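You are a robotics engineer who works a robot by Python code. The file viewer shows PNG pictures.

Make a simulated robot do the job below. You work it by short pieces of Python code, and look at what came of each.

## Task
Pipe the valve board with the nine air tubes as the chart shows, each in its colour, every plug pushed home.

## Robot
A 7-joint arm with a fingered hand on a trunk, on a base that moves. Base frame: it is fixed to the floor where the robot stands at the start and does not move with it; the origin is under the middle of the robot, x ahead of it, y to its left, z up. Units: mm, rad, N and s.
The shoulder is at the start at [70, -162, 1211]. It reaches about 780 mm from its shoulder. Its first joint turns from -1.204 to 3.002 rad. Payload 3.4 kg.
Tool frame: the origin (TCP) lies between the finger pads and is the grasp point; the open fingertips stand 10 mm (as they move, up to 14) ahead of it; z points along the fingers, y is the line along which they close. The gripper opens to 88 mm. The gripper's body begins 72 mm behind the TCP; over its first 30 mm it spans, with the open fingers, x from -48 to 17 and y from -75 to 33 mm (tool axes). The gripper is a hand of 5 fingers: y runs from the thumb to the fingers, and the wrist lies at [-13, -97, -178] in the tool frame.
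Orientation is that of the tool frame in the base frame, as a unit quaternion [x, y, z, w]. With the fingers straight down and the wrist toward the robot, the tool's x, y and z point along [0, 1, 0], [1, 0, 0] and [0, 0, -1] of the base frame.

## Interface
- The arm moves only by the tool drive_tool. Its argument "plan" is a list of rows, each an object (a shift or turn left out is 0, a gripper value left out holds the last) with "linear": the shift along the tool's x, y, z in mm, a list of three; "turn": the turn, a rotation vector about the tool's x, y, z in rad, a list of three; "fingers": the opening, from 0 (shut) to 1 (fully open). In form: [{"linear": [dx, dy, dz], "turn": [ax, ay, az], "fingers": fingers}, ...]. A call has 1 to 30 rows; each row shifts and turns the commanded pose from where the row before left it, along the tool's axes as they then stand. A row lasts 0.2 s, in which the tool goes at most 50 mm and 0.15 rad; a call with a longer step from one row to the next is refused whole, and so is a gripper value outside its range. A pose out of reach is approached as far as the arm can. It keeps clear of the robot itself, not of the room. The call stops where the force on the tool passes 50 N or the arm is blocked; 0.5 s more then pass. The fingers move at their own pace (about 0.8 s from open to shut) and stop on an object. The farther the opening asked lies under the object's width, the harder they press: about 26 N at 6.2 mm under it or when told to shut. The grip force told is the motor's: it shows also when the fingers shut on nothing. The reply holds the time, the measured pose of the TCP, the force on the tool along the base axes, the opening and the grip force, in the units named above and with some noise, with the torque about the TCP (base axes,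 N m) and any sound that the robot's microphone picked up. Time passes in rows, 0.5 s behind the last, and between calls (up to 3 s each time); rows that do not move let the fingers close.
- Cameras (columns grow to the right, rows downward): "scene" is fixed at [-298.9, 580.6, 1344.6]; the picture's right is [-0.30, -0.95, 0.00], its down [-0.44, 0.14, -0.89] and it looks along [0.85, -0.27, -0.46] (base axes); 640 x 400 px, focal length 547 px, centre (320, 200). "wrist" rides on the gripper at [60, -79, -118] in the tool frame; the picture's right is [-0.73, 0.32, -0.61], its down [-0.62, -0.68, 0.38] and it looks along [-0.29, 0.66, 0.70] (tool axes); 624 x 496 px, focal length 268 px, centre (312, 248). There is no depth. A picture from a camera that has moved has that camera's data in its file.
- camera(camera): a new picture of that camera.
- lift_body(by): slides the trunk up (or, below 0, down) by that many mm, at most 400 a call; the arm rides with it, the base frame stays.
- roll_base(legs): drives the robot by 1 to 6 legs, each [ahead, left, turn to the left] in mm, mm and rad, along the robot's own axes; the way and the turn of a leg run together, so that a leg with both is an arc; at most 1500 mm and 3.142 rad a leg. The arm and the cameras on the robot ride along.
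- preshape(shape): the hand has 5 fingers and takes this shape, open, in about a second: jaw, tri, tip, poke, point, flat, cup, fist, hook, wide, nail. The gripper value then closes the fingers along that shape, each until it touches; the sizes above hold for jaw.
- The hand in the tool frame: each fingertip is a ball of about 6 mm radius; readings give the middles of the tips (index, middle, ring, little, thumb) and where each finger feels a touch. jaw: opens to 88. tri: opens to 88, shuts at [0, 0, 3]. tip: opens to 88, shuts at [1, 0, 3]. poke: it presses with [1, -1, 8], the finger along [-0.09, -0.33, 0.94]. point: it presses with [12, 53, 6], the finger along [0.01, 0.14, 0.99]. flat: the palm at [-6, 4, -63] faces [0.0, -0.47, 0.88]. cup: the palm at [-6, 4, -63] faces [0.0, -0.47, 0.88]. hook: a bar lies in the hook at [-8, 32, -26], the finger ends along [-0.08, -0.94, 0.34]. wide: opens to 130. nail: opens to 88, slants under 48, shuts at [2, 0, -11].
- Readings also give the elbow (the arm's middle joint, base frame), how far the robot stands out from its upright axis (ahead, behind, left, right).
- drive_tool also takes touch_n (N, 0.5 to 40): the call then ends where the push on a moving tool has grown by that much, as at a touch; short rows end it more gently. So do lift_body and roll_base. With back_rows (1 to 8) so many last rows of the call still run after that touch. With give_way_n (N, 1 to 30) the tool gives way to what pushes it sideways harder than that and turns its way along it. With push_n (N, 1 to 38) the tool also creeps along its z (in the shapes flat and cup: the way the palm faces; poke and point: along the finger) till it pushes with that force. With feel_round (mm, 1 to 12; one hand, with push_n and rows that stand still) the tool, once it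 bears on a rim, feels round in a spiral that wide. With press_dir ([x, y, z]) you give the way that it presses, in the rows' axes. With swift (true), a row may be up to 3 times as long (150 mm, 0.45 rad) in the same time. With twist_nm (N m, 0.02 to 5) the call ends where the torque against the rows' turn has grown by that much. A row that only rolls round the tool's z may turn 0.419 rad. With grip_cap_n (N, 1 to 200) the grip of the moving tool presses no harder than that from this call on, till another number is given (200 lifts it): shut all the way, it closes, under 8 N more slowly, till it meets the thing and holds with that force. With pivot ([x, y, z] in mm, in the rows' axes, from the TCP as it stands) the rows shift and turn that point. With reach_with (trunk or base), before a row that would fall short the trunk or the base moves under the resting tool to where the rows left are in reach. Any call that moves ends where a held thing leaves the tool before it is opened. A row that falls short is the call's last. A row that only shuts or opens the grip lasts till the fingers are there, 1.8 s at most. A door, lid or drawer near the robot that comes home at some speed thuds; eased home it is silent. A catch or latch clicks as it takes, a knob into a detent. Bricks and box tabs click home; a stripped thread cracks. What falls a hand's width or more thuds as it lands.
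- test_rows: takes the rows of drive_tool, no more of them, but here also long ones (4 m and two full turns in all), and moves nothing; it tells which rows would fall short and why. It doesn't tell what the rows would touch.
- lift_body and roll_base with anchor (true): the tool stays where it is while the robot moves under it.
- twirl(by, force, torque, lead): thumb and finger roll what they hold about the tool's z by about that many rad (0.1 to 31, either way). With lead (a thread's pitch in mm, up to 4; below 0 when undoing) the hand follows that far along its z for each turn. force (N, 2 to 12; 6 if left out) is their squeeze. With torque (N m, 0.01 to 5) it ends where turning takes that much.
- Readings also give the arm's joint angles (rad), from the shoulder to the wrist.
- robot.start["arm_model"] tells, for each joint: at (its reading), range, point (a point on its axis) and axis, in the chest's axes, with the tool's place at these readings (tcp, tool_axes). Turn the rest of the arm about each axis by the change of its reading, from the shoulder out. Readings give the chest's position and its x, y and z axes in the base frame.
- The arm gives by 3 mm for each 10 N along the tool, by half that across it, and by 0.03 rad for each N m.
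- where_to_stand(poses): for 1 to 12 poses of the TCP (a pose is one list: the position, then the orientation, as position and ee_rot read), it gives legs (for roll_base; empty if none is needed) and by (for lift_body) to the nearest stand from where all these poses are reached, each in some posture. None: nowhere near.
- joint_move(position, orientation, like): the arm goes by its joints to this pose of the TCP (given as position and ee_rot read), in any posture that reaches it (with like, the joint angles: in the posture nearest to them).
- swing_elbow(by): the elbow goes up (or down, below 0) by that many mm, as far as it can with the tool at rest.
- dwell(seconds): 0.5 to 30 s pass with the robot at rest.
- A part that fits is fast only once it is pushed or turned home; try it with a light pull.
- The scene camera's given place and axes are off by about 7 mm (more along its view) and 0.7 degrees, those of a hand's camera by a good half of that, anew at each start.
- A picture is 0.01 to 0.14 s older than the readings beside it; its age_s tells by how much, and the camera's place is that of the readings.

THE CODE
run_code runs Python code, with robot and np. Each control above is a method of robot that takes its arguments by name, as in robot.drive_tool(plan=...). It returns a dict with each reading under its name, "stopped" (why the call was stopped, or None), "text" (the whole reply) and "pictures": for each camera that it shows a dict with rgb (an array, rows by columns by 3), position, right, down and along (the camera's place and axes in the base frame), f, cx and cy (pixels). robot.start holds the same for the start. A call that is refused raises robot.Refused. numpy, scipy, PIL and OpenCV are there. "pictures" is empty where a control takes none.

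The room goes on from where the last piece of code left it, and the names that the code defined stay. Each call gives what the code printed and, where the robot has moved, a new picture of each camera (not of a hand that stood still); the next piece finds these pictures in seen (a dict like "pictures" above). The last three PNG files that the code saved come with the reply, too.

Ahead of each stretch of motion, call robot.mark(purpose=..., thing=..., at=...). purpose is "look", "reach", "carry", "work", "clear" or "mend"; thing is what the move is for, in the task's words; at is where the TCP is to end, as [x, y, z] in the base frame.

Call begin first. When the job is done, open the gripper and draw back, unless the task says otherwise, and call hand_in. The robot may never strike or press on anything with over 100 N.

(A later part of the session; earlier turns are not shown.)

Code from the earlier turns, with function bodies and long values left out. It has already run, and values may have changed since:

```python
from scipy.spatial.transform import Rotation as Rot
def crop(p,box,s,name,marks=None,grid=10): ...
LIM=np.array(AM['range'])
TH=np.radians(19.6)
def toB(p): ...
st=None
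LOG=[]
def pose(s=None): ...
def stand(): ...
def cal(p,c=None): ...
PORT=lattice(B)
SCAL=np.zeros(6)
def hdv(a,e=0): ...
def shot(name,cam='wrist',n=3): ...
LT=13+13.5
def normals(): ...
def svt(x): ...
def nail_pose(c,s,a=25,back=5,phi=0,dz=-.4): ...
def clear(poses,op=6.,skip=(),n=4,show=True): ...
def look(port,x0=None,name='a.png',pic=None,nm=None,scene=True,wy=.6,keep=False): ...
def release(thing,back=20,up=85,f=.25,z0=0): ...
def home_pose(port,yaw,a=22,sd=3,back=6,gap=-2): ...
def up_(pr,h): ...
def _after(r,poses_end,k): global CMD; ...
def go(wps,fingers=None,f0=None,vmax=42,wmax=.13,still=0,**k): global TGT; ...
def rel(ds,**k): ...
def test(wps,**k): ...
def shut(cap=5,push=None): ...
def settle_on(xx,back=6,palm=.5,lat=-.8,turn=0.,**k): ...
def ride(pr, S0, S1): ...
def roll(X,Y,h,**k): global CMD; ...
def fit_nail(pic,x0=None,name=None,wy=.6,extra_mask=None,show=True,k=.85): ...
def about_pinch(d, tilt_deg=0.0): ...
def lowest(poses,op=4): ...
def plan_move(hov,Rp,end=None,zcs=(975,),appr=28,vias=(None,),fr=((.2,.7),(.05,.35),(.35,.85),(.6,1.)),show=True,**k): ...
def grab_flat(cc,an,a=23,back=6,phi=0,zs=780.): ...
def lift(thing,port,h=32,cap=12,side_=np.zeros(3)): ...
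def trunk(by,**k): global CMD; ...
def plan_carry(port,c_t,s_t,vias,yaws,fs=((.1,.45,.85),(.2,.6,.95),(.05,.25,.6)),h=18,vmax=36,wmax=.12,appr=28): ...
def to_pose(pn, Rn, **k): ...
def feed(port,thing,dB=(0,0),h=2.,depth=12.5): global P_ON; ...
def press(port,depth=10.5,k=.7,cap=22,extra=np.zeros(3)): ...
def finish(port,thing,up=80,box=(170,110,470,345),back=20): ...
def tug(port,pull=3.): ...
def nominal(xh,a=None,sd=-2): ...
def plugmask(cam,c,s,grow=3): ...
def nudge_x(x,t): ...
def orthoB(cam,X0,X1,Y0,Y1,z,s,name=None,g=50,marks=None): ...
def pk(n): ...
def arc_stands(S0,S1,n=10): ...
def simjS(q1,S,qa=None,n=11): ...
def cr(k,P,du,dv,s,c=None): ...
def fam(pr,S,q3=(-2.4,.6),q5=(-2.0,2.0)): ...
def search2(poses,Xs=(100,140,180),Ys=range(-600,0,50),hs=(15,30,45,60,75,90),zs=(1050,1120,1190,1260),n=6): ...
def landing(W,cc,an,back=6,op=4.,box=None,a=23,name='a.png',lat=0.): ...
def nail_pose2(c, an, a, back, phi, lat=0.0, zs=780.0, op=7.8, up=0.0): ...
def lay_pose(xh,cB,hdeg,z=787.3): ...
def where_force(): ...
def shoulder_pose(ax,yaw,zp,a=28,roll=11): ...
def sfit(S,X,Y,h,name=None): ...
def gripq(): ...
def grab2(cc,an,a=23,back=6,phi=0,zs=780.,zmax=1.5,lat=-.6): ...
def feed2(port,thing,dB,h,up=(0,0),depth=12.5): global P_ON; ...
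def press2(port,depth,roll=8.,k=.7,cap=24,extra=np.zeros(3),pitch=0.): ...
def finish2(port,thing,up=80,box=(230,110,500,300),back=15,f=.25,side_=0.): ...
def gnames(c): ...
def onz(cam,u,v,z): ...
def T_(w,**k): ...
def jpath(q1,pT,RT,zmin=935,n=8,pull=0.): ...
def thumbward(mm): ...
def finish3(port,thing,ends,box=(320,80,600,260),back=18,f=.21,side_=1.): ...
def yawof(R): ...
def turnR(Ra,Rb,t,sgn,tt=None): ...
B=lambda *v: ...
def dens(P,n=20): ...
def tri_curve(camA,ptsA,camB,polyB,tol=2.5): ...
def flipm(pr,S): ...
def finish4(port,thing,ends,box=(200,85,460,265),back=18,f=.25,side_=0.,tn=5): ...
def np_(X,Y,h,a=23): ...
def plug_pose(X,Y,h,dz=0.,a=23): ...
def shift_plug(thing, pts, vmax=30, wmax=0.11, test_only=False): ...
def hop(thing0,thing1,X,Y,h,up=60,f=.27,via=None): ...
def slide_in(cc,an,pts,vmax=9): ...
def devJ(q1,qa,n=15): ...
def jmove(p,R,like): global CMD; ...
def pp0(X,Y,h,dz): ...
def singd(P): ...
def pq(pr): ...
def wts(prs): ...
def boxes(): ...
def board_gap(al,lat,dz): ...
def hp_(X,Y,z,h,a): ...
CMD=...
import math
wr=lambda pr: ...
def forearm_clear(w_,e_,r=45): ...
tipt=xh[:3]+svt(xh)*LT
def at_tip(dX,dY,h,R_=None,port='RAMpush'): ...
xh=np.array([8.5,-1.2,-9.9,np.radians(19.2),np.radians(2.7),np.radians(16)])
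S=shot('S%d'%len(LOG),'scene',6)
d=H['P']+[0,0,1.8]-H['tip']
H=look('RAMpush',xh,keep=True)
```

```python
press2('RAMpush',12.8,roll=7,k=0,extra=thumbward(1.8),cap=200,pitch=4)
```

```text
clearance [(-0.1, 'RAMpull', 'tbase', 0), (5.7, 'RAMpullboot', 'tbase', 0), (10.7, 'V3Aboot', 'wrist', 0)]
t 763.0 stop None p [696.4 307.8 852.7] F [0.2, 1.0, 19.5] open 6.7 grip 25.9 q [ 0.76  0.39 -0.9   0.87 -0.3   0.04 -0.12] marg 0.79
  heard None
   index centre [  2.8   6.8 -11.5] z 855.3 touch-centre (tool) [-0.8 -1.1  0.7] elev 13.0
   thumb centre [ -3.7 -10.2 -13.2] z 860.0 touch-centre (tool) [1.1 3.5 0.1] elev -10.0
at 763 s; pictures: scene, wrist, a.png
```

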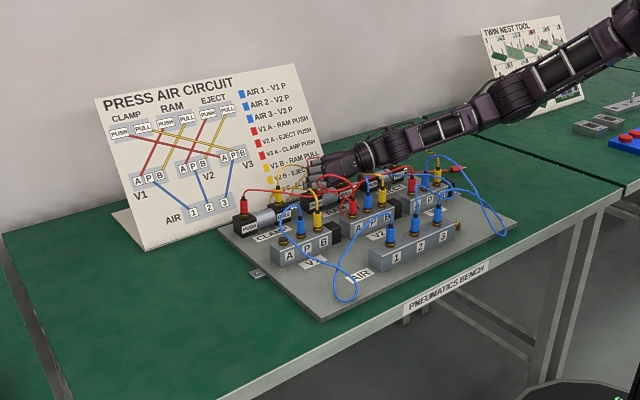

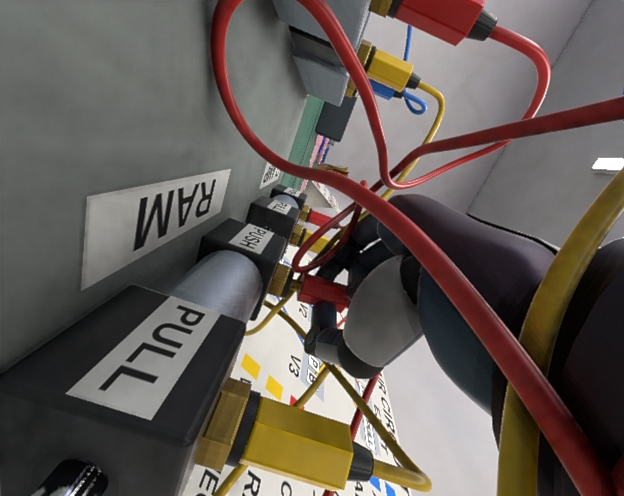

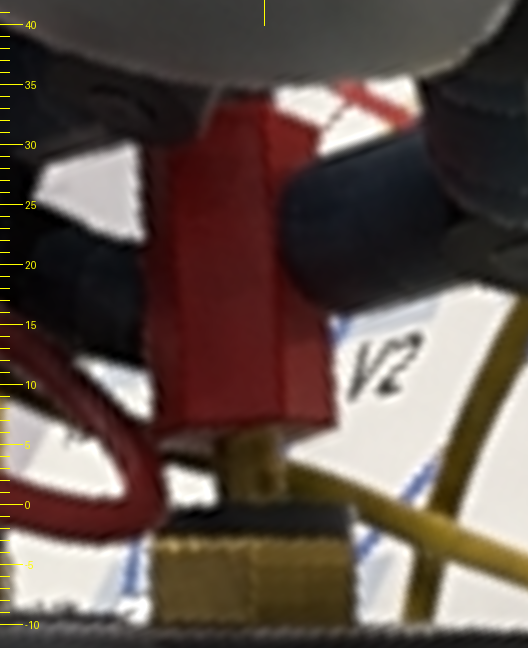

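```python
where_force()
print(st['force'],st['torque'],st['fingertips'],st['touch'])
p,R=pose();print('tips bench',[toB(p+R@np.array(st['fingertips'][i])-PORT['RAMpush']-H['d']).round(1) for i in (0,4)],'cmd-p',toB(CMD[0]-p).round(1))
S=shot('S%d'%len(LOG),'scene',8);crop(S,(285,150,345,210),14,'a.png')
W=shot('W%d'%len(LOG));crop(W,(250,220,370,340),8,'b.png')
for i,L in enumerate(LOG):
    if L.get('heard')=='snap':
        for j in (i-2,i-1,i):
            K=LOG[j];print(j,toB(np.array(K['position'])).round(1),K['force'],K['grip_force'],K['fingertips'][0],K['fingertips'][4],K.get('heard') or '')
        print()
```

```text
F [ 0.2  1.  19.5] T [-0.15  0.19 -0.03] line of force passes (bench) [747.5  52.4 853.2]
[0.2, 1.0, 19.5] [-0.15, 0.19, -0.03] [[2.8, 6.8, -11.5], [-6.3, -1.1, -49.5], [-20.2, -2.9, -55.5], [-31.1, -4.1, -60.0], [-3.7, -10.2, -13.2]] [[2.0, 5.7, -10.8], None, None, None, [-2.6, -6.7, -13.1]]
tips bench [array([-3.8,  7.5, 17.6]), array([ 5.7, -7.4, 22.3])] cmd-p [  0.5  -1.7 -10.7]
72 [629.6 170.9 855. ] [-0.6, -0.1, 11.4] 11.7 [3.7, 9.2, -11.0] [0.9, -12.0, -12.7] 
73 [629.7 169.8 853.3] [0.4, 0.5, 11.0] 21.9 [3.3, 8.8, -10.9] [0.9, -12.0, -12.7] 
74 [629.4 171.1 849. ] [-0.9, -0.6, 5.1] 21.8 [3.2, 7.9, -11.1] [-0.4, -11.3, -13.2] snap

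94 [758.5 216.5 869.9] [0.9, 0.0, -0.8] 12.0 [3.6, 8.3, -10.9] [4.8, -13.0, -11.7] 
95 [757.8 219.5 862.6] [-0.6, -1.0, 6.3] 12.5 [3.6, 8.3, -10.9] [2.4, -13.0, -11.4] 
96 [758.4 214.4 852.5] [-4.5, 2.1, 9.7] 21.9 [3.3, 8.9, -9.5] [3.0, -12.3, -11.3] snap

112 [ 630.5 -121.   866. ] [0.1, 0.9, 2.6] 13.3 [2.1, 12.1, -9.8] [1.7, -9.7, -12.4] 
113 [ 631.2 -122.1  859.3] [-0.2, -0.2, 12.9] 17.8 [1.8, 10.4, -11.7] [0.3, -9.1, -12.3] 
114 [ 630.6 -122.5  852.6] [-2.2, -2.2, 19.6] 21.4 [1.8, 10.4, -11.7] [-2.6, -8.4, -13.7] snap

124 [512.5  59.2 867.7] [-0.4, 0.0, -0.3] 12.4 [3.4, 9.4, -11.1] [2.1, -11.4, -12.0] 
125 [513.5  58.8 858.7] [-0.7, -0.1, 3.5] 11.7 [4.4, 9.3, -10.6] [0.5, -11.3, -12.3] 
126 [511.2  59.3 847.8] [1.4, -1.2, 18.4] 22.6 [3.7, 9.1, -10.6] [-2.3, -10.7, -12.8] snap

135 [628.7 134.7 872.9] [-0.6, 0.1, 0.0] 12.0 [5.2, 9.2, -10.3] [4.3, -12.2, -12.1] 
136 [629.3 134.7 860.3] [-0.2, 0.6, 6.3] 12.2 [4.8, 8.2, -10.2] [2.6, -12.7, -11.5] 
137 [629.8 134.  851.2] [1.2, -1.8, 16.5] 22.3 [3.3, 9.1, -10.2] [0.9, -10.8, -13.0] snap

148 [760.5 -24.4 873.5] [-0.1, 0.6, -0.5] 12.4 [3.8, 9.2, -10.2] [3.7, -12.4, -10.9] 
149 [761.1 -24.7 863.3] [-1.3, -1.9, 2.1] 11.7 [3.0, 9.0, -9.6] [3.7, -11.6, -12.7] 
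150 [760.2 -25.5 852.6] [-0.1, 0.4, 16.6] 21.5 [2.7, 9.1, -11.5] [0.7, -11.5, -11.7] snap

176 [ 756.3 -100.8  872.7] [0.6, -1.3, -1.0] 0.1 [2.1, 16.7, -10.8] [1.4, -16.6, -12.3] 
177 [756.3 -99.5 874.4] [1.1, 0.0, 1.0] 19.6 [2.9, 4.8, -11.1] [2.2, -14.2, -12.1] 
178 [756.8 -98.4 864.6] [1.0, 6.1, 22.3] 20.5 [4.3, 1.7, -12.8] [-0.2, -5.8, -13.1] snap

186 [ 761.  -182.2  870.7] [-0.4, -0.3, -0.6] 5.5 [2.9, 8.4, -9.7] [2.6, -13.4, -11.9] 
187 [ 759.4 -183.5  858.8] [-0.4, 0.2, 5.4] 12.2 [4.2, 9.0, -11.5] [2.0, -12.0, -12.2] 
188 [ 760.5 -183.2  849.9] [-1.5, -3.5, 15.3] 24.3 [3.2, 8.8, -11.4] [-1.1, -9.6, -12.9] snap

200 [630.5  51.1 874.3] [0.7, 0.4, 0.0] 5.0 [3.3, 9.2, -10.2] [2.9, -13.2, -11.4] 
201 [628.3  49.7 859.6] [0.5, 0.7, 7.5] 12.0 [3.3, 9.2, -10.2] [1.0, -12.1, -12.6] 
202 [628.2  49.9 852.1] [2.5, -0.7, 16.1] 23.9 [3.0, 7.8, -10.8] [-0.9, -10.8, -12.8] snap

213 [ 628.3 -146.1  860.3] [0.4, -0.6, 7.7] 11.5 [2.6, 9.2, -10.9] [2.5, -11.9, -11.1] 
214 [ 628.3 -145.8  851. ] [3.6, -2.7, 22.4] 23.4 [2.6, 9.2, -10.9] [-4.2, -9.7, -14.5] 
215 [ 627.9 -146.7  847.5] [-0.8, -1.1, 16.7] 25.7 [2.6, 9.2, -10.9] [-4.2, -9.7, -14.5] snap

227 [511.6 -61.7 868.8] [0.4, -0.4, -0.2] 11.4 [3.1, 9.4, -10.8] [3.0, -11.8, -11.7] 
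228 [511.5 -61.8 857.3] [-1.1, -0.9, 4.3] 11.7 [3.1, 9.4, -10.8] [1.0, -12.0, -11.7] 
229 [511.5 -61.5 851.8] [-0.4, 0.7, 18.0] 26.0 [3.1, 8.6, -11.5] [-0.7, -11.3, -13.2] snap

243 [ 628.2 -187.2  871.6] [-0.5, 0.3, -1.0] 5.4 [3.6, 8.5, -9.6] [2.4, -12.7, -12.1] 
244 [ 626.3 -183.9  860.7] [1.3, 0.2, 2.8] 11.9 [3.4, 8.6, -10.8] [2.5, -12.1, -11.9] 
245 [ 627.3 -186.5  852.4] [1.6, -0.1, 16.1] 25.3 [2.8, 9.3, -11.1] [-0.8, -11.2, -12.7] snap

262 [759.7 137.4 871.5] [0.9, 0.1, 0.1] 5.4 [3.5, 8.3, -11.1] [3.1, -12.6, -11.8] 
263 [758.5 135.2 860.6] [-0.1, 0.1, 5.1] 11.6 [3.5, 8.3, -11.1] [1.1, -11.8, -11.5] 
264 [759.4 134.2 852.5] [-1.3, 3.1, 14.5] 26.0 [3.2, 9.0, -11.1] [-0.6, -10.0, -12.8] snap

308 [630.   11.4 871.1] [-0.1, 0.8, 0.6] 5.3 [1.6, 8.6, -11.1] [3.4, -14.7, -9.7] 
309 [628.6  11.6 857.4] [-0.6, 1.0, 4.9] 12.3 [3.4, 8.0, -11.4] [1.0, -12.0, -12.5] 
310 [629.9  11.8 849.2] [0.0, 1.9, 13.0] 25.6 [3.4, 8.0, -11.4] [-0.8, -10.1, -12.4] snap

327 [512.7  -1.2 872.6] [0.2, -0.9, 0.3] 5.0 [2.8, 9.1, -10.6] [2.8, -12.7, -11.7] 
328 [511.1  -1.4 860.8] [0.1, 2.3, 7.6] 12.6 [2.4, 8.1, -11.0] [1.4, -11.6, -11.4] 
329 [512.3  -2.6 850.3] [1.3, 0.6, 16.7] 25.8 [2.4, 8.1, -11.0] [-1.0, -10.6, -10.9] snap

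355 [631.8 -25.  870.5] [0.1, 0.0, -1.3] 6.2 [2.9, 8.1, -10.6] [1.9, -12.9, -11.5] 
356 [629.7 -25.1 860.1] [0.6, 0.7, 3.6] 11.9 [7.0, 7.8, -9.9] [2.3, -11.3, -12.2] 
357 [631.7 -27.1 849.5] [-0.4, 0.4, 13.6] 26.0 [2.9, 9.0, -11.0] [0.8, -9.4, -12.8] snap
at 763 s; pictures: a.png, b.png
```

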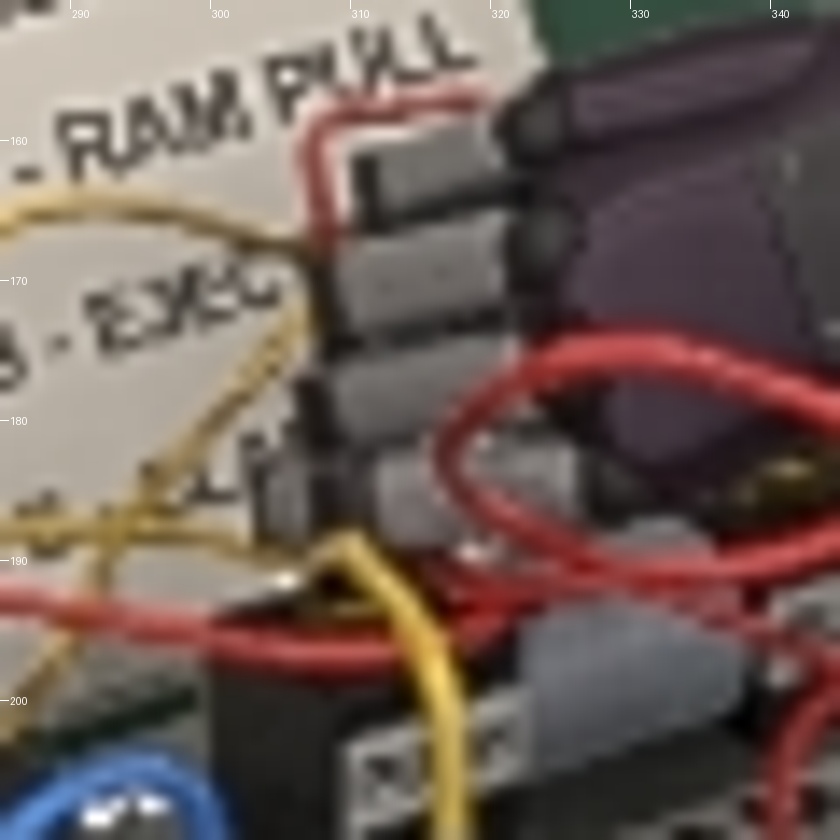

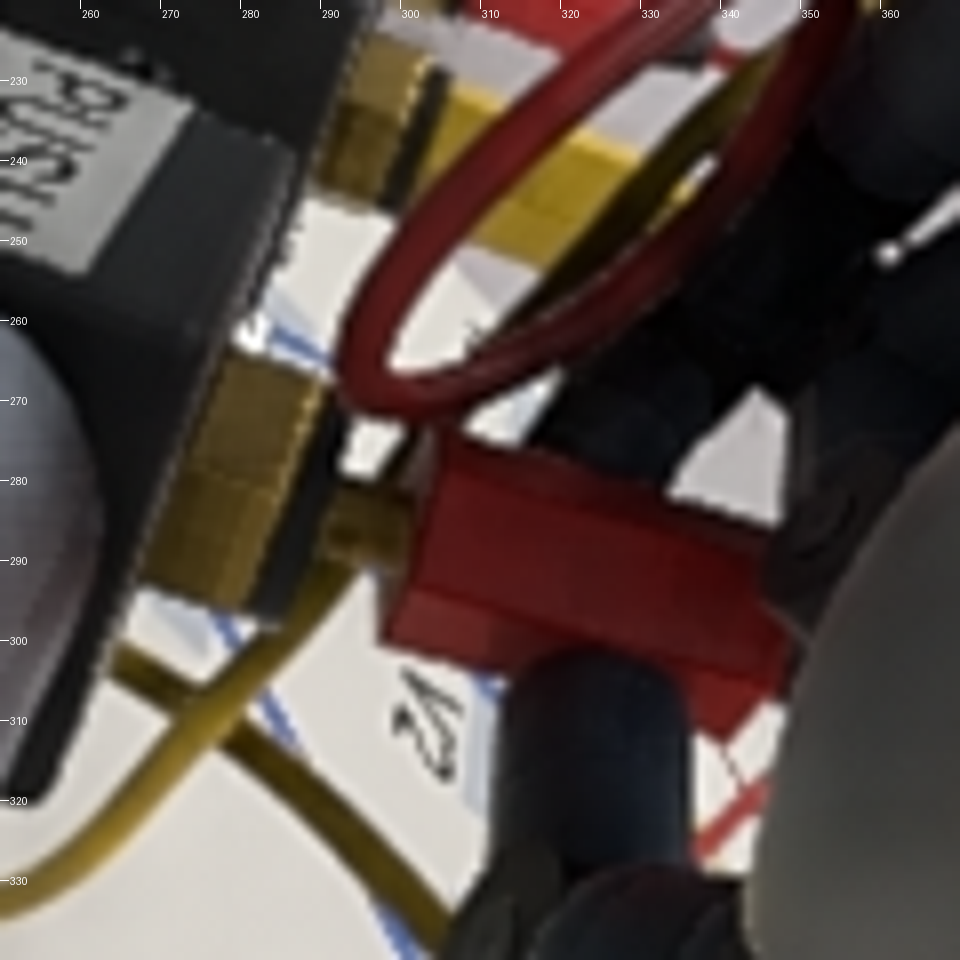

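```python
press2('RAMpush',4.5,roll=2.,k=0,extra=thumbward(1.6),cap=200,pitch=0)
```

```text
clearance [(-2.8, 'RAMpull', 'tbase', 0), (3.6, 'RAMpullboot', 'tbase', 0), (5.9, 'board', 'cam', 0)]
t 764.1 stop None p [697.6 307.  847.8] F [-0.9, -1.0, 18.0] open 6.8 grip 26.0 q [ 0.74  0.35 -0.81  0.83 -0.32  0.09 -0.16] marg 0.76
  heard snap
   index centre [  2.8   6.8 -11.5] z 850.6 touch-centre (tool) [-0.5 -0.8  0.8] elev 2.0
   thumb centre [ -3.7 -10.2 -13.2] z 854.8 touch-centre (tool) [1.  2.8 0.1] elev -11.0
at 764 s; pictures: scene, wrist, a.png
```

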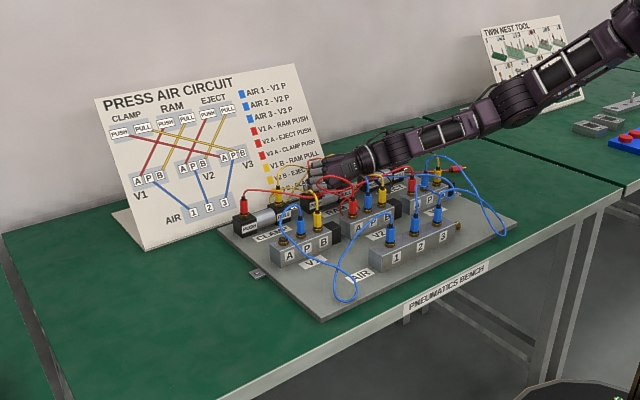

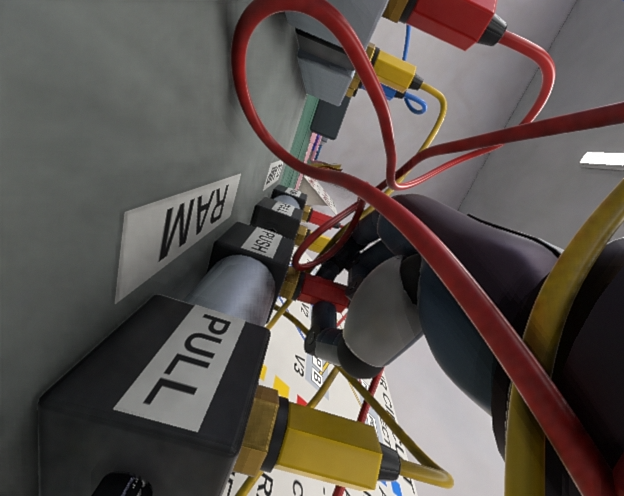

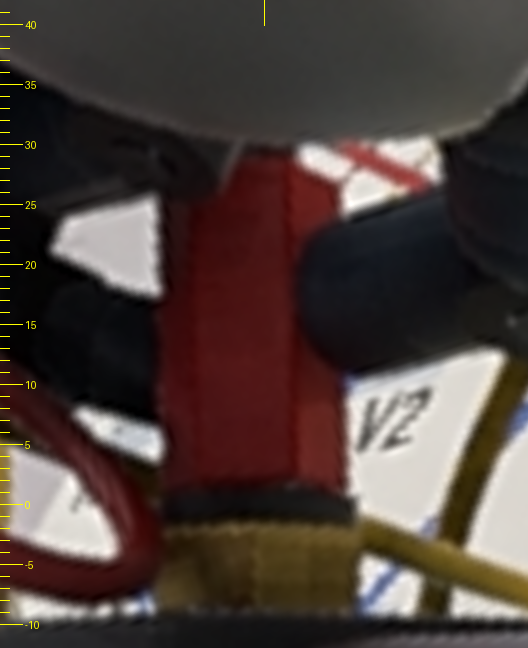

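```python
W,S=finish4('RAMpush','red tube plug in RAM PUSH',[(1,1,22),(4,3,48),(8,4,75),(10,4,105)],box=(260,70,520,250),back=16,f=.24,side_=0.,tn=4)
```

```text
t 765.0 stop None p [698.1 306.2 849.8] F [-0.3, -0.5, 3.8] open 6.7 grip 26.0 q [ 0.74  0.38 -0.84  0.88 -0.3   0.06 -0.14] marg 0.78
  moved [ 0.5 -0.8  2. ] asked [-0.2 -0.2  9.9]  [2.8, 6.8, -11.5] [-2.1, -12.0, -12.9] 
t 765.6 stop None p [698.1 306.3 850.6] F [-1.3, -0.6, -4.0] open 5.5 grip 24.5 q [ 0.73  0.39 -0.85  0.9  -0.3   0.04 -0.13] marg 0.79
  moved [0.  0.1 0.8] asked [0.  0.  3.3]  [3.0, 7.4, -9.9] [-1.1, -10.8, -12.6] 
t 767.1 stop None p [687.9 290.6 871.4] F [0.9, 0.6, -1.2] open 22.4 grip 0.1 q [ 0.71  0.49 -0.92  1.13 -0.26 -0.1  -0.09] marg 0.89
  moved [-10.2 -15.7  20.8] asked [-10.9 -13.8  20. ]  [2.2, 17.1, -10.4] [2.3, -17.1, -12.5] 
None None
t 771.7 stop None p [697.2 295.7 973.7] F [0.7, 0.8, 0.5] open 22.4 grip 0.0 q [ 1.02  0.69 -1.24  1.4  -0.   -0.31  0.01] marg 1.09
  moved [  9.3   5.1 102.3] asked [  8.1   7.1 105. ]  [2.2, 17.1, -10.4] [2.3, -17.1, -12.5] 
None None
at 772 s; pictures: scene, wrist, a.png, b.png
```

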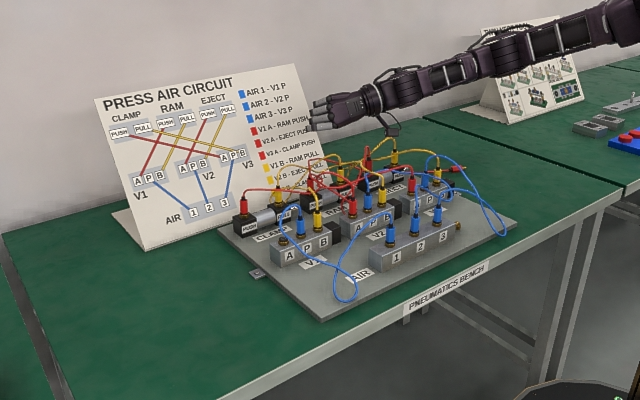

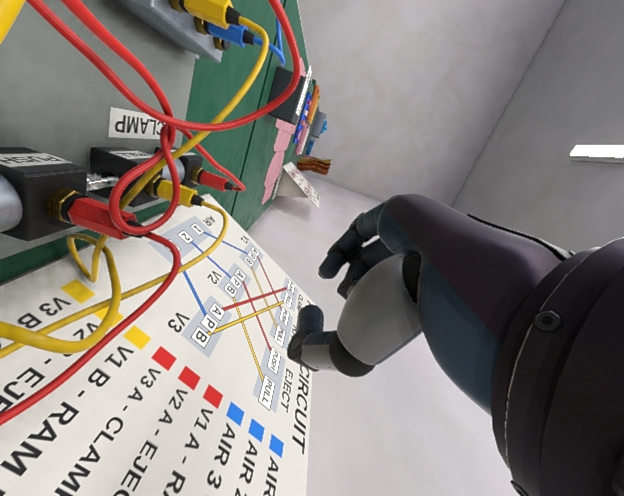

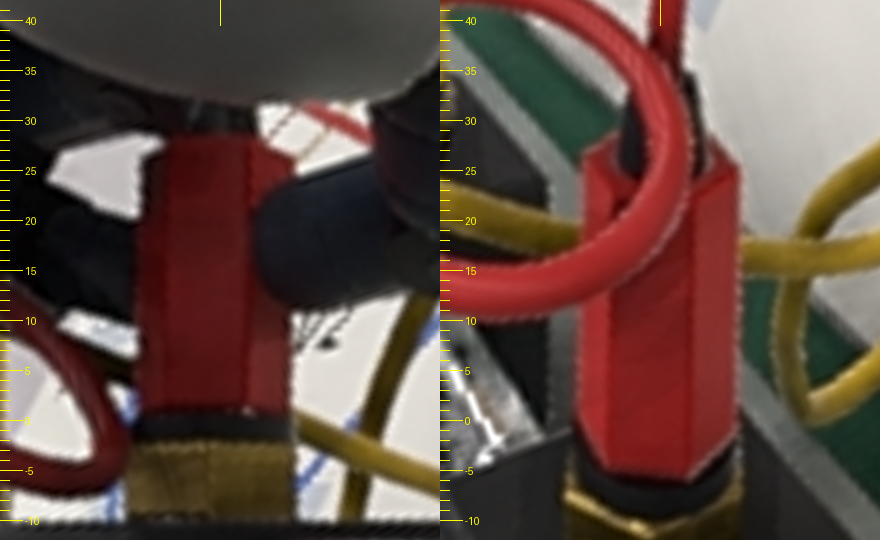

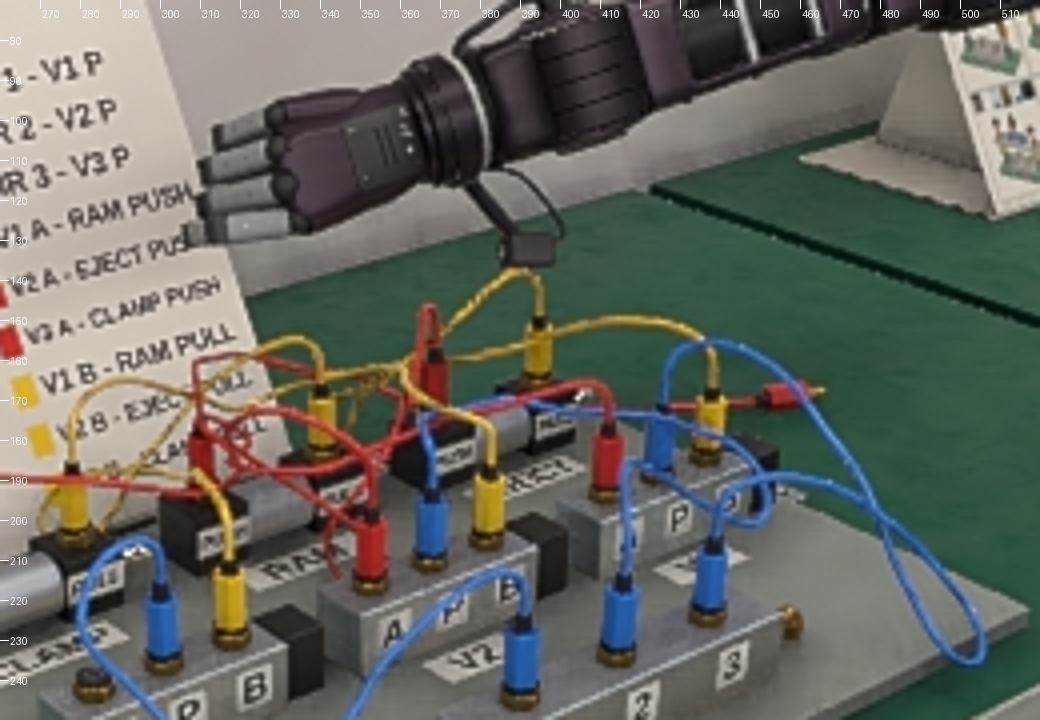

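```python
SC=cal(S,SCAL);crop(S,(440,155,480,180),22,'a.png')
for uv in [(466,167.5),(457,168.8),(450,170),(430,171.5)]:print(uv,np.round(onz(SC,*uv,787)))
for yaw in range(-30,91,10):
    print(yaw,end='');clear([home_pose('V1A',yaw,a=19,sd=0)],op=0,skip=('V1A',),n=3)
print(np.round(stand(),2),st['joint angles'])
```

```text
(466, 167.5) [ 704. -397.  787.]
(457, 168.8) [ 712. -373.  787.]
(450, 170) [ 718. -354.  787.]
(430, 171.5) [ 742. -308.  787.]
-30  clearance [(15.2, 'V1P', 'iDIP', 0), (19.7, 'V1', 'iDIP', 0), (21.5, 'V1Pboot', 'iDIP', 0)]
-20  clearance [(19.4, 'V1P', 'iDIP', 0), (19.9, 'V1', 'itip', 0), (24.8, 'V1Pboot', 'itip', 0)]
-10  clearance [(19.9, 'V1', 'itip', 0), (21.6, 'V1P', 'itip', 0), (26.5, 'V1Pboot', 'itip', 0)]
0  clearance [(19.9, 'V1', 'itip', 0), (23.2, 'V1P', 'ttip', 0), (28.3, 'V1Pboot', 'itip', 0)]
10  clearance [(19.9, 'V1', 'itip', 0), (21.0, 'V1P', 'ttip', 0), (26.3, 'V1Pboot', 'ttip', 0)]
20  clearance [(18.7, 'V1P', 'ttip', 0), (19.9, 'V1', 'iDIP', 0), (24.1, 'V1Pboot', 'ttip', 0)]
30  clearance [(16.5, 'V1P', 'ttip', 0), (19.5, 'V1', 'iDIP', 0), (21.8, 'V1Pboot', 'ttip', 0)]
40  clearance [(14.5, 'V1P', 'ttip', 0), (18.0, 'board', 'cam', 0), (19.3, 'V1', 'iDIP', 0)]
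50  clearance [(9.7, 'V1P', 'tIP', 0), (15.9, 'V1Pboot', 'tIP', 0), (18.0, 'board', 'cam', 0)]
60  clearance [(4.5, 'V1P', 'tIP', 0), (10.7, 'V1Pboot', 'tIP', 0), (18.0, 'board', 'cam', 0)]
70  clearance [(-0.8, 'V1P', 'tIP', 0), (5.4, 'V1Pboot', 'tIP', 0), (18.0, 'board', 'cam', 0)]
80  clearance [(-6.1, 'V1P', 'tIP', 0), (0.1, 'V1Pboot', 'tIP', 0), (18.0, 'board', 'cam', 0)]
90  clearance [(-8.3, 'V1P', 'tIP', 0), (-4.2, 'V1Pboot', 'tIP', 0), (12.1, 'AIR', 'cam', 0)]
[ 177.38 -377.69    0.85 1206.9 ] [1.021, 0.691, -1.243, 1.395, -0.003, -0.309, 0.007]
at 772 s; pictures: a.png
```

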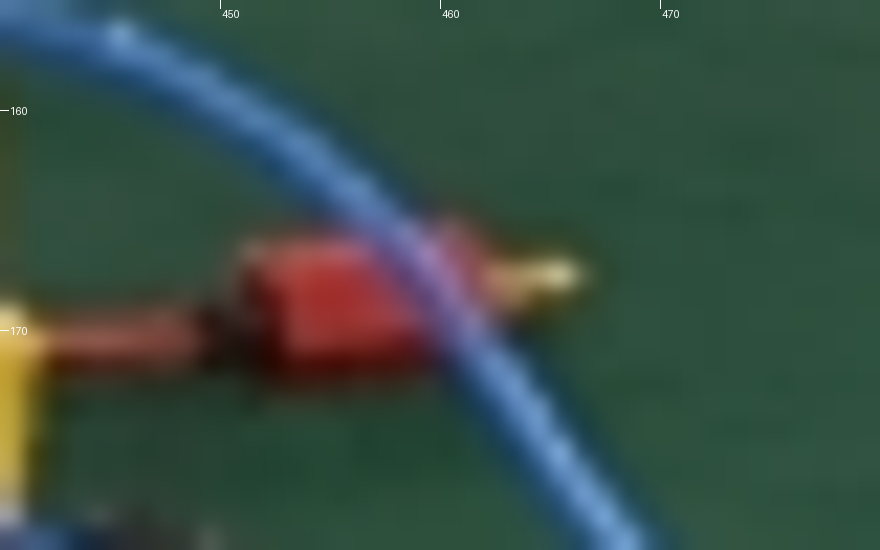

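```python
g2=np_(712,-373,252);g2h=(g2[0]+[0,0,120],g2[1])
print('pick');search2([g2,g2h],Xs=(140,180),Ys=range(-400,1,50),hs=(20,35,50,65,80,95),zs=(1130,1200,1260,1310),n=12)
for yaw in (35,50):
    hp=home_pose('V1A',yaw,a=19,sd=0);hv=(hp[0]+[0,0,140],hp[1]);print('V1A',yaw)
    search2([hp,hv],Xs=(180,),Ys=range(-50,551,75),hs=(0,20,40,60,80),zs=(1130,1200,1260,1310),n=10)
```

```text
pick
   (0.03, 180, -350, 80, 1200, [0.03, 0.06])
   (0.02, 180, -250, 65, 1200, [0.02, 0.08])
   (0.02, 180, -300, 80, 1200, [0.02, 0.06])
   (0.02, 180, -300, 65, 1200, [0.02, 0.09])
   (0.01, 180, -250, 65, 1130, [0.04, 0.01])
   (0.01, 180, -400, 80, 1200, [0.01, 0.05])
   (-0.0, 180, -200, 65, 1130, [0.04, -0.0])
   (0.0, 180, -350, 65, 1200, [0.0, 0.07])
   (-0.0, 180, -400, 95, 1130, [-0.0])
   (-0.01, 180, -300, 80, 1130, [0.08, -0.01])
   (-0.01, 180, -350, 80, 1130, [0.08, -0.01])
   (-0.02, 180, -150, 65, 1130, [-0.02])
V1A 35
   (0.44, 180, 550, 0, 1310, [0.92, 0.44])
   (0.43, 180, 325, 0, 1310, [0.54, 0.43])
   (0.38, 180, 550, 20, 1310, [0.65, 0.38])
   (0.36, 180, 475, 0, 1310, [0.81, 0.36])
   (0.36, 180, 400, 0, 1310, [0.68, 0.36])
   (0.35, 180, 250, 20, 1310, [0.43, 0.35])
   (0.32, 180, 250, 0, 1310, [0.39, 0.32])
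   (0.3, 180, 550, 0, 1260, [0.77, 0.3])
   (0.28, 180, 325, 0, 1260, [0.5, 0.28])
   (0.27, 180, 475, 20, 1310, [0.66, 0.27])
V1A 50
   (0.49, 180, 550, 0, 1310, [0.96, 0.49])
   (0.44, 180, 250, 0, 1310, [0.59, 0.44])
   (0.41, 180, 175, 20, 1310, [0.46, 0.41])
   (0.37, 180, 475, 0, 1310, [0.93, 0.37])
   (0.37, 180, 175, 0, 1310, [0.43, 0.37])
   (0.35, 180, 550, 0, 1260, [0.82, 0.35])
   (0.34, 180, 325, 0, 1310, [0.71, 0.34])
   (0.32, 180, 550, 20, 1260, [0.54, 0.32])
   (0.32, 180, 400, 0, 1310, [0.84, 0.32])
   (0.31, 180, 475, 20, 1310, [0.62, 0.31])
at 772 s; pictures: none, as the robot has not moved
```

```python
print(LIM)
def scan(pr,Ys,hs,zs,X=182,n=5,q3=(-2.6,.6),q5=(-3,3)):
    res=[]
    for Y in Ys:
        for h in hs:
            for z in zs:
                m,q=fam(pr,(X,Y,np.radians(h),z),q3,q5)
                if m>-1:res.append((round(float(m),2),Y,h,z,q.round(2).tolist()))
    res.sort(reverse=True)
    for x in res[:n]:print('   ',x)
for h,a in ((252,23),(252,30),(240,23),(232,23),(268,23)):
    print(h,a);scan(np_(712,-373,h,a),range(-800,-199,100),(50,65,80,95,110),(1100,1170,1240,1310))
```

```text
[[-1.15  2.97]
 [-0.4   2.57]
 [-2.57  2.57]
 [ 0.03  2.51]
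 [-2.86  2.86]
 [-1.41  1.41]
 [-3.    3.  ]]
252 23
    (0.09, -300, 65, 1100, [-1.02, 1.98, -0.44, 1.21, -0.22, 1.32, 0.55])
    (0.08, -200, 65, 1100, [-0.95, 1.87, -0.71, 1.11, -0.17, 1.34, 0.3])
    (0.08, -300, 80, 1100, [-0.73, 1.81, -1.05, 1.15, 0.02, 1.33, 0.3])
    (0.07, -400, 80, 1100, [-0.94, 1.91, -0.65, 1.17, -0.02, 1.34, 0.53])
    (0.06, -300, 80, 1170, [0.6, 1.52, -2.13, 0.91, -0.25, 1.35, 0.46])
252 30
    (0.03, -200, 65, 1100, [-1.1, 1.88, -0.55, 1.07, -0.25, 1.39, 0.42])
    (0.03, -300, 80, 1100, [-0.93, 1.8, -0.84, 1.09, -0.05, 1.39, 0.42])
    (0.0, -300, 65, 1100, [-1.15, 1.99, -0.3, 1.15, 2.86, -1.4, -2.48])
    (-0.01, -200, 80, 1100, [-0.96, 1.65, -1.05, 0.93, 0.04, 1.42, 0.17])
    (-0.01, -300, 80, 1170, [0.87, 1.43, -2.52, 0.83, -0.19, 1.42, 0.51])
240 23
    (0.05, -300, 65, 1100, [-1.04, 1.95, -0.47, 1.14, -0.05, 1.36, 0.6])
    (0.04, -400, 80, 1100, [-0.79, 1.83, -0.74, 1.12, 0.03, 1.38, 0.67])
    (0.01, -400, 80, 1170, [0.86, 1.47, -2.16, 0.88, -0.25, 1.4, 0.8])
    (0.01, -400, 65, 1170, [1.33, 1.2, -2.47, 0.89, 2.77, -1.4, -2.2])
    (0.0, -300, 80, 1100, [-0.1, 1.73, -1.51, 1.06, -0.05, 1.41, 0.5])
232 23
    (0.04, -400, 80, 1100, [-0.54, 1.77, -0.91, 1.1, 0.01, 1.38, 0.79])
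    (0.04, -400, 65, 1170, [1.32, 1.22, -2.49, 0.89, -0.27, 1.38, 0.99])
    (0.03, -300, 65, 1100, [-1.05, 1.93, -0.51, 1.11, 0.05, 1.38, 0.64])
    (0.03, -500, 80, 1100, [-1.06, 1.84, -0.24, 1.03, -0.0, 1.38, 1.0])
    (0.02, -400, 80, 1170, [1.05, 1.45, -2.5, 0.86, -0.02, 1.39, 0.78])
268 23
    (0.24, -200, 80, 1100, [-0.79, 1.77, -1.25, 1.18, 0.02, 1.17, -0.1])
    (0.24, -300, 80, 1100, [-0.84, 1.91, -0.96, 1.29, -0.09, 1.18, 0.17])
    (0.22, -200, 65, 1100, [-0.82, 1.92, -0.75, 1.28, -0.42, 1.2, 0.27])
    (0.21, -200, 80, 1170, [-0.36, 1.53, -1.42, 0.95, -0.26, 1.2, 0.1])
    (0.18, -300, 95, 1100, [0.32, 1.74, -2.26, 1.15, -0.03, 1.24, 0.04])
at 772 s; pictures: none, as the robot has not moved
```

```python
def showlog(i0,i1):
    for i in range(i0,i1):
        L=LOG[i];Rr=Rot.from_quat(L['ee_rot']).as_matrix();b=toB(np.array([*L['robot x, y, heading'][:2],0]))
        print(i,toB(np.array(L['position'])).round(),'yaw',round(yawof(Rr)),'tilt',round(np.degrees(np.arccos(-Rr[2,2]))),'stand',b[:2].round(),round(math.degrees(L['robot x, y, heading'][2]-TH)),round(L['chest position'][2]),np.round(L['joint angles'],2),toB(np.array(L['elbow'])).round(),L['stopped'] or '')
showlog(311,328);print();showlog(189,201)
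def npp(h,a,phi,X=712,Y=-373):return nail_pose(B(X,Y,787),hdv(np.radians(h)+TH),a,6,phi)
for h,a,phi in ((252,19,0),(252,19,5),(252,19,-5),(260,20,0),(260,20,4),(260,20,-4)):
    print(h,a,phi);scan(npp(h,a,phi),range(-350,-149,50),(70,80,90),(1100,1150,1200,1240),n=6,q5=(-2,2))
```

```text
311 [629.  13. 851.] yaw 125 tilt 70 stand [ 182. -502.] 58 1221 [ 1.02  0.44 -1.76  1.1  -0.86 -0.59  1.06] [ 575. -380. 1062.] 
312 [628.  13. 851.] yaw 125 tilt 70 stand [ 182. -503.] 58 1221 [ 1.02  0.44 -1.76  1.1  -0.86 -0.59  1.05] [ 576. -380. 1067.] 
313 [614.   2. 871.] yaw 125 tilt 70 stand [ 182. -502.] 58 1220 [ 1.06  0.51 -1.77  1.29 -0.72 -0.67  0.9 ] [ 592. -393. 1077.] 
314 [614. -22. 982.] yaw 125 tilt 70 stand [ 182. -502.] 58 1219 [ 1.32  0.7  -1.84  1.72 -0.35 -0.78  0.63] [ 642. -418. 1151.] 
315 [ 614.  -21. 1011.] yaw 125 tilt 70 stand [ 182. -502.] 58 1250 [ 1.32  0.7  -1.83  1.72 -0.36 -0.78  0.63] [ 636. -417. 1181.] 
316 [ 609.  -19. 1011.] yaw 126 tilt 70 stand [ 175. -304.] 78 1248 [ 0.96  1.74 -1.95  2.4  -0.99 -0.98  0.98] [ 651. -356. 1254.] 
317 [ 675. -384.  865.] yaw 179 tilt 18 stand [ 175. -304.] 78 1228 [-1.18  2.   -0.84  1.48 -2.88 -0.94  2.99] [ 654. -216. 1254.] stopped in row 18: the arm was blocked; the commanded pose is now the measured one
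318 [ 673. -379.  820.] yaw -176 tilt 23 stand [ 175. -304.] 78 1233 [-0.44  1.62 -0.95  1.33 -0.7   1.08  0.55] [ 655. -316. 1220.] 
319 [ 673. -380.  794.] yaw -176 tilt 23 stand [ 175. -304.] 78 1233 [-0.4   1.52 -0.91  1.24 -0.82  1.12  0.6 ] [ 648. -328. 1192.] 
320 [ 674. -379.  778.] yaw -176 tilt 23 stand [ 175. -304.] 78 1233 [-0.36  1.44 -0.89  1.17 -0.88  1.15  0.61] [ 646. -330. 1169.] 
321 [ 673. -378.  776.] yaw -176 tilt 23 stand [ 175. -304.] 78 1233 [-0.36  1.44 -0.89  1.16 -0.89  1.16  0.61] [ 641. -333. 1168.] 
322 [ 673. -378.  776.] yaw -176 tilt 23 stand [ 175. -304.] 78 1233 [-0.36  1.43 -0.89  1.16 -0.89  1.16  0.61] [ 642. -335. 1166.] 
323 [ 674. -377.  805.] yaw -175 tilt 23 stand [ 175. -304.] 78 1233 [-0.42  1.56 -0.92  1.28 -0.79  1.11  0.59] [ 651. -325. 1202.] 
324 [ 671. -378.  885.] yaw -175 tilt 23 stand [ 175. -304.] 78 1313 [-0.43  1.55 -0.9   1.28 -0.79  1.11  0.59] [ 652. -323. 1279.] 
325 [514.  -2. 955.] yaw 94 tilt 73 stand [ 175. -304.] 78 1313 [-0.23  0.57 -0.64  2.11  2.08  1.41 -2.96] [ 490. -333. 1047.] 
326 [514.  -2. 888.] yaw 95 tilt 77 stand [ 175. -304.] 78 1314 [-0.28  0.4  -0.54  1.8   1.89  1.19 -2.87] [ 442. -343. 1028.] 
327 [513.  -1. 873.] yaw 95 tilt 77 stand [ 175. -304.] 78 1314 [-0.26  0.38 -0.55  1.72  1.86  1.18 -2.83] [ 436. -338. 1028.] 

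189 [ 759. -182.  853.] yaw 123 tilt 69 stand [ 181. -290.] 68 1272 [ 0.45  1.33 -1.96  1.34  1.58  1.28 -1.25] [ 642. -362. 1174.] 
190 [ 759. -182.  853.] yaw 123 tilt 69 stand [ 181. -290.] 68 1272 [ 0.45  1.34 -1.96  1.34  1.57  1.27 -1.25] [ 641. -364. 1181.] 
191 [ 740. -196.  924.] yaw 123 tilt 69 stand [ 181. -290.] 68 1272 [ 0.48  1.6  -1.92  1.7   1.52  1.21 -1.36] [ 644. -401. 1250.] 
192 [ 786. -441.  986.] yaw -150 tilt 21 stand [ 181. -290.] 68 1272 [-0.88  2.09 -0.83  1.29 -0.48  1.06 -0.13] [ 661. -281. 1347.] 
193 [ 786. -441.  807.] yaw -150 tilt 21 stand [ 181. -290.] 68 1093 [-0.87  2.09 -0.83  1.29 -0.5   1.07 -0.13] [ 656. -283. 1165.] 
194 [ 777. -440.  776.] yaw -152 tilt 21 stand [ 181. -290.] 68 1093 [-0.88  1.97 -0.69  1.25 -0.64  1.11  0.01] [ 663. -306. 1142.] 
195 [ 777. -440.  776.] yaw -152 tilt 21 stand [ 181. -290.] 68 1093 [-0.88  1.97 -0.69  1.25 -0.64  1.11  0.01] [ 663. -310. 1143.] 
196 [ 777. -439.  775.] yaw -152 tilt 21 stand [ 181. -290.] 68 1093 [-0.88  1.97 -0.69  1.25 -0.64  1.11  0.01] [ 663. -308. 1141.] 
197 [ 778. -441.  807.] yaw -153 tilt 21 stand [ 181. -290.] 68 1093 [-0.76  2.04 -0.83  1.3  -0.6   1.12 -0.03] [ 656. -301. 1169.] 
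198 [ 779. -441.  980.] yaw -153 tilt 21 stand [ 181. -290.] 68 1266 [-0.76  2.04 -0.84  1.3  -0.59  1.12 -0.04] [ 658. -300. 1341.] 
199 [631.  50. 887.] yaw 122 tilt 70 stand [ 181. -290.] 68 1268 [ 1.01  1.04 -2.09  1.81 -0.88 -1.09  1.04] [ 642. -251. 1160.] 
200 [630.  51. 874.] yaw 122 tilt 72 stand [ 181. -290.] 68 1268 [ 0.96  1.   -2.09  1.74 -0.91 -1.13  1.05] [ 641. -238. 1148.] 
252 19 0
    (0.14, -300, 70, 1100, [-0.97, 1.98, -0.71, 1.23, 0.02, 1.28, 0.32])
    (0.13, -350, 80, 1150, [-0.99, 1.7, -0.54, 1.07, -0.14, 1.29, 0.46])
    (0.13, -350, 70, 1100, [-1.02, 2.03, -0.57, 1.24, 0.01, 1.28, 0.43])
    (0.12, -250, 70, 1100, [-0.95, 1.92, -0.84, 1.18, 0.05, 1.29, 0.19])
    (0.12, -300, 80, 1150, [-0.74, 1.64, -0.89, 1.03, -0.1, 1.3, 0.34])
    (0.12, -350, 80, 1100, [-0.73, 1.87, -0.95, 1.21, 0.04, 1.29, 0.35])
252 19 5
    (0.27, -300, 80, 1150, [-0.74, 1.72, -0.96, 1.15, -0.02, 1.15, 0.32])
    (0.27, -300, 70, 1100, [-0.85, 2.0, -0.79, 1.33, -0.02, 1.14, 0.37])
    (0.27, -350, 80, 1150, [-0.89, 1.77, -0.72, 1.19, -0.07, 1.14, 0.45])
    (0.26, -250, 70, 1100, [-0.81, 1.95, -0.93, 1.29, 0.01, 1.15, 0.24])
    (0.26, -300, 70, 1150, [-0.89, 1.77, -0.48, 1.21, -0.37, 1.16, 0.59])
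    (0.26, -350, 70, 1100, [-0.81, 1.99, -0.61, 1.34, -0.18, 1.16, 0.59])
252 19 -5
    (0.0, -300, 70, 1100, [-1.01, 1.9, -0.59, 1.12, -0.05, 1.41, 0.34])
    (0.0, -350, 70, 1100, [-1.15, 2.01, -0.49, 1.14, 0.06, 1.41, 0.38])
    (-0.02, -250, 70, 1100, [-1.0, 1.84, -0.72, 1.06, -0.03, 1.43, 0.22])
    (-0.02, -350, 80, 1100, [-0.72, 1.79, -0.89, 1.1, -0.03, 1.43, 0.37])
    (-0.03, -300, 80, 1100, [-0.57, 1.74, -1.15, 1.05, -0.01, 1.44, 0.25])
    (-0.05, -300, 80, 1150, [0.55, 1.55, -2.11, 0.88, -0.17, 1.46, 0.34])
260 20 0
    (0.18, -250, 70, 1100, [-0.92, 1.94, -0.82, 1.24, -0.07, 1.23, 0.18])
    (0.18, -300, 70, 1100, [-0.96, 2.0, -0.68, 1.28, -0.1, 1.23, 0.3])
    (0.17, -200, 70, 1100, [-0.93, 1.88, -0.93, 1.17, -0.03, 1.24, 0.05])
    (0.17, -300, 80, 1100, [-0.63, 1.84, -1.11, 1.23, -0.06, 1.25, 0.21])
    (0.16, -250, 80, 1100, [-0.54, 1.79, -1.32, 1.17, -0.01, 1.26, 0.08])
    (0.16, -300, 80, 1150, [-0.7, 1.67, -0.88, 1.09, -0.24, 1.25, 0.33])
260 20 4
    (0.29, -250, 70, 1100, [-0.82, 1.97, -0.89, 1.33, -0.1, 1.12, 0.22])
    (0.29, -300, 80, 1150, [-0.78, 1.74, -0.89, 1.19, -0.15, 1.12, 0.31])
    (0.29, -300, 70, 1100, [-0.86, 2.02, -0.74, 1.36, -0.14, 1.13, 0.35])
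    (0.28, -200, 70, 1100, [-0.8, 1.9, -1.03, 1.26, -0.05, 1.13, 0.08])
    (0.28, -250, 80, 1150, [-0.62, 1.68, -1.16, 1.13, -0.09, 1.13, 0.17])
    (0.28, -300, 80, 1100, [-0.73, 1.91, -1.1, 1.32, 0.05, 1.14, 0.16])
260 20 -4
    (0.08, -250, 70, 1100, [-1.05, 1.92, -0.72, 1.15, -0.05, 1.34, 0.14])
    (0.07, -300, 70, 1100, [-1.06, 1.98, -0.61, 1.19, -0.07, 1.34, 0.26])
    (0.06, -200, 70, 1100, [-1.08, 1.85, -0.8, 1.07, -0.01, 1.36, 0.02])
    (0.06, -300, 80, 1100, [-0.78, 1.81, -0.99, 1.14, -0.03, 1.36, 0.17])
    (0.05, -350, 80, 1100, [-0.87, 1.86, -0.8, 1.16, -0.05, 1.36, 0.29])
    (0.05, -350, 70, 1100, [-1.05, 1.98, -0.42, 1.19, -0.2, 1.37, 0.45])
at 772 s; pictures: none, as the robot has not moved
```

```python
for yaw in (50,):
    hp=home_pose('V1A',yaw,a=18,sd=0);hv=(hp[0]+[0,0,150],hp[1]);print('V1A',yaw)
    for h in (0,15,30,45,60):
        res=[]
        for X in (0,60,120,180):
            for Y in range(-100,451,75):
                for z in (1240,1310):
                    s_=(X,Y,np.radians(h),z);m,q=fam(hp,s_);m2,q2=fam(hv,s_)
                    if min(m,m2)>0:res.append((round(float(min(m,m2)),2),X,Y,h,z,round(float(m),2),q.round(2).tolist()))
        res.sort(reverse=True)
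        for x in res[:3]:print('  ',x)
        print()
showlog(66,76)
```

```text
V1A 50
   (0.69, 60, 425, 0, 1310, 0.87, [0.3, 0.5, -0.81, 1.22, -1.19, -0.52, 0.61])
   (0.66, 60, 350, 0, 1310, 0.76, [0.32, 0.36, -0.86, 1.22, -1.13, -0.63, 0.46])
   (0.64, 0, 425, 0, 1240, 0.91, [0.47, 0.53, -0.81, 1.28, -0.77, -0.5, 0.23])

   (0.75, 0, 425, 15, 1310, 0.75, [0.36, 0.71, -0.92, 1.1, -1.11, -0.64, 0.89])
   (0.72, 0, 350, 15, 1310, 0.78, [0.3, 0.49, -0.67, 1.13, -1.12, -0.61, 0.58])
   (0.61, 0, 425, 15, 1240, 0.98, [0.09, 0.58, -0.24, 1.45, -0.7, -0.43, -0.01])

   (0.69, 0, 425, 30, 1310, 0.86, [-0.12, 0.67, -0.16, 1.21, -1.3, -0.48, 0.82])
   (0.64, 0, 350, 30, 1310, 0.9, [-0.04, 0.5, -0.13, 1.27, -1.19, -0.51, 0.5])
   (0.64, 0, 275, 30, 1310, 0.79, [0.07, 0.39, -0.23, 1.25, -1.16, -0.61, 0.38])

   (0.58, 0, 350, 45, 1310, 0.85, [-0.31, 0.46, 0.26, 1.34, -1.25, -0.45, 0.57])
   (0.56, 0, 275, 45, 1310, 0.78, [-0.18, 0.38, 0.16, 1.36, -1.18, -0.56, 0.38])
   (0.56, 0, 200, 45, 1310, 0.7, [-0.03, 0.3, 0.05, 1.3, -1.19, -0.66, 0.31])

   (0.52, 0, 200, 60, 1310, 0.74, [-0.25, 0.34, 0.31, 1.38, -1.14, -0.68, 0.38])
   (0.52, 0, 125, 60, 1310, 0.65, [-0.07, 0.29, 0.21, 1.3, -1.18, -0.76, 0.32])
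   (0.51, 0, 275, 60, 1310, 0.74, [-0.41, 0.38, 0.42, 1.39, -1.17, -0.57, 0.52])

66 [563. 419. 775.] yaw 119 tilt 20 stand [199. 234.] 36 1212 [ 0.96  0.64 -1.57  1.37  1.95 -0.9  -0.95] [ 619.  144. 1059.] 
67 [562. 419. 800.] yaw 119 tilt 20 stand [199. 234.] 36 1212 [ 1.    0.68 -1.57  1.46  1.93 -0.91 -0.87] [ 629.  137. 1072.] 
68 [562. 419. 800.] yaw 119 tilt 20 stand [199. 234.] 36 1212 [ 1.    0.68 -1.57  1.46  1.93 -0.91 -0.87] [ 629.  137. 1072.] 
69 [631. 171. 888.] yaw 122 tilt 72 stand [199. 234.] 36 1213 [ 0.58  1.58 -1.9   1.99 -2.04 -0.96  1.6 ] [ 536. -101. 1187.] 
70 [631. 170. 868.] yaw 122 tilt 72 stand [199. 234.] 36 1213 [ 0.55  1.52 -1.91  1.92 -2.03 -0.99  1.59] [ 543.  -93. 1170.] 
71 [629. 171. 861.] yaw 122 tilt 72 stand [199. 234.] 36 1214 [ 0.54  1.5  -1.91  1.9  -2.02 -1.01  1.58] [ 547.  -90. 1163.] 
72 [630. 171. 855.] yaw 122 tilt 72 stand [199. 234.] 36 1213 [ 0.53  1.47 -1.91  1.86 -2.02 -1.03  1.58] [ 546.  -84. 1161.] 
73 [630. 170. 853.] yaw 122 tilt 72 stand [199. 234.] 36 1213 [ 0.53  1.47 -1.91  1.86 -2.02 -1.03  1.58] [ 546.  -84. 1161.] 
74 [629. 171. 849.] yaw 122 tilt 72 stand [199. 234.] 36 1214 [ 0.52  1.46 -1.91  1.85 -2.01 -1.03  1.58] [ 549.  -86. 1154.] stopped in row 4: the force on the tool changed by as much as was asked; the commanded pose now lies on the row's line, as far along as the tool got
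75 [629. 171. 854.] yaw 122 tilt 72 stand [199. 234.] 36 1213 [ 0.53  1.48 -1.9   1.88 -2.01 -1.02  1.57] [ 549.  -86. 1159.]
at 772 s; pictures: none, as the robot has not moved
```

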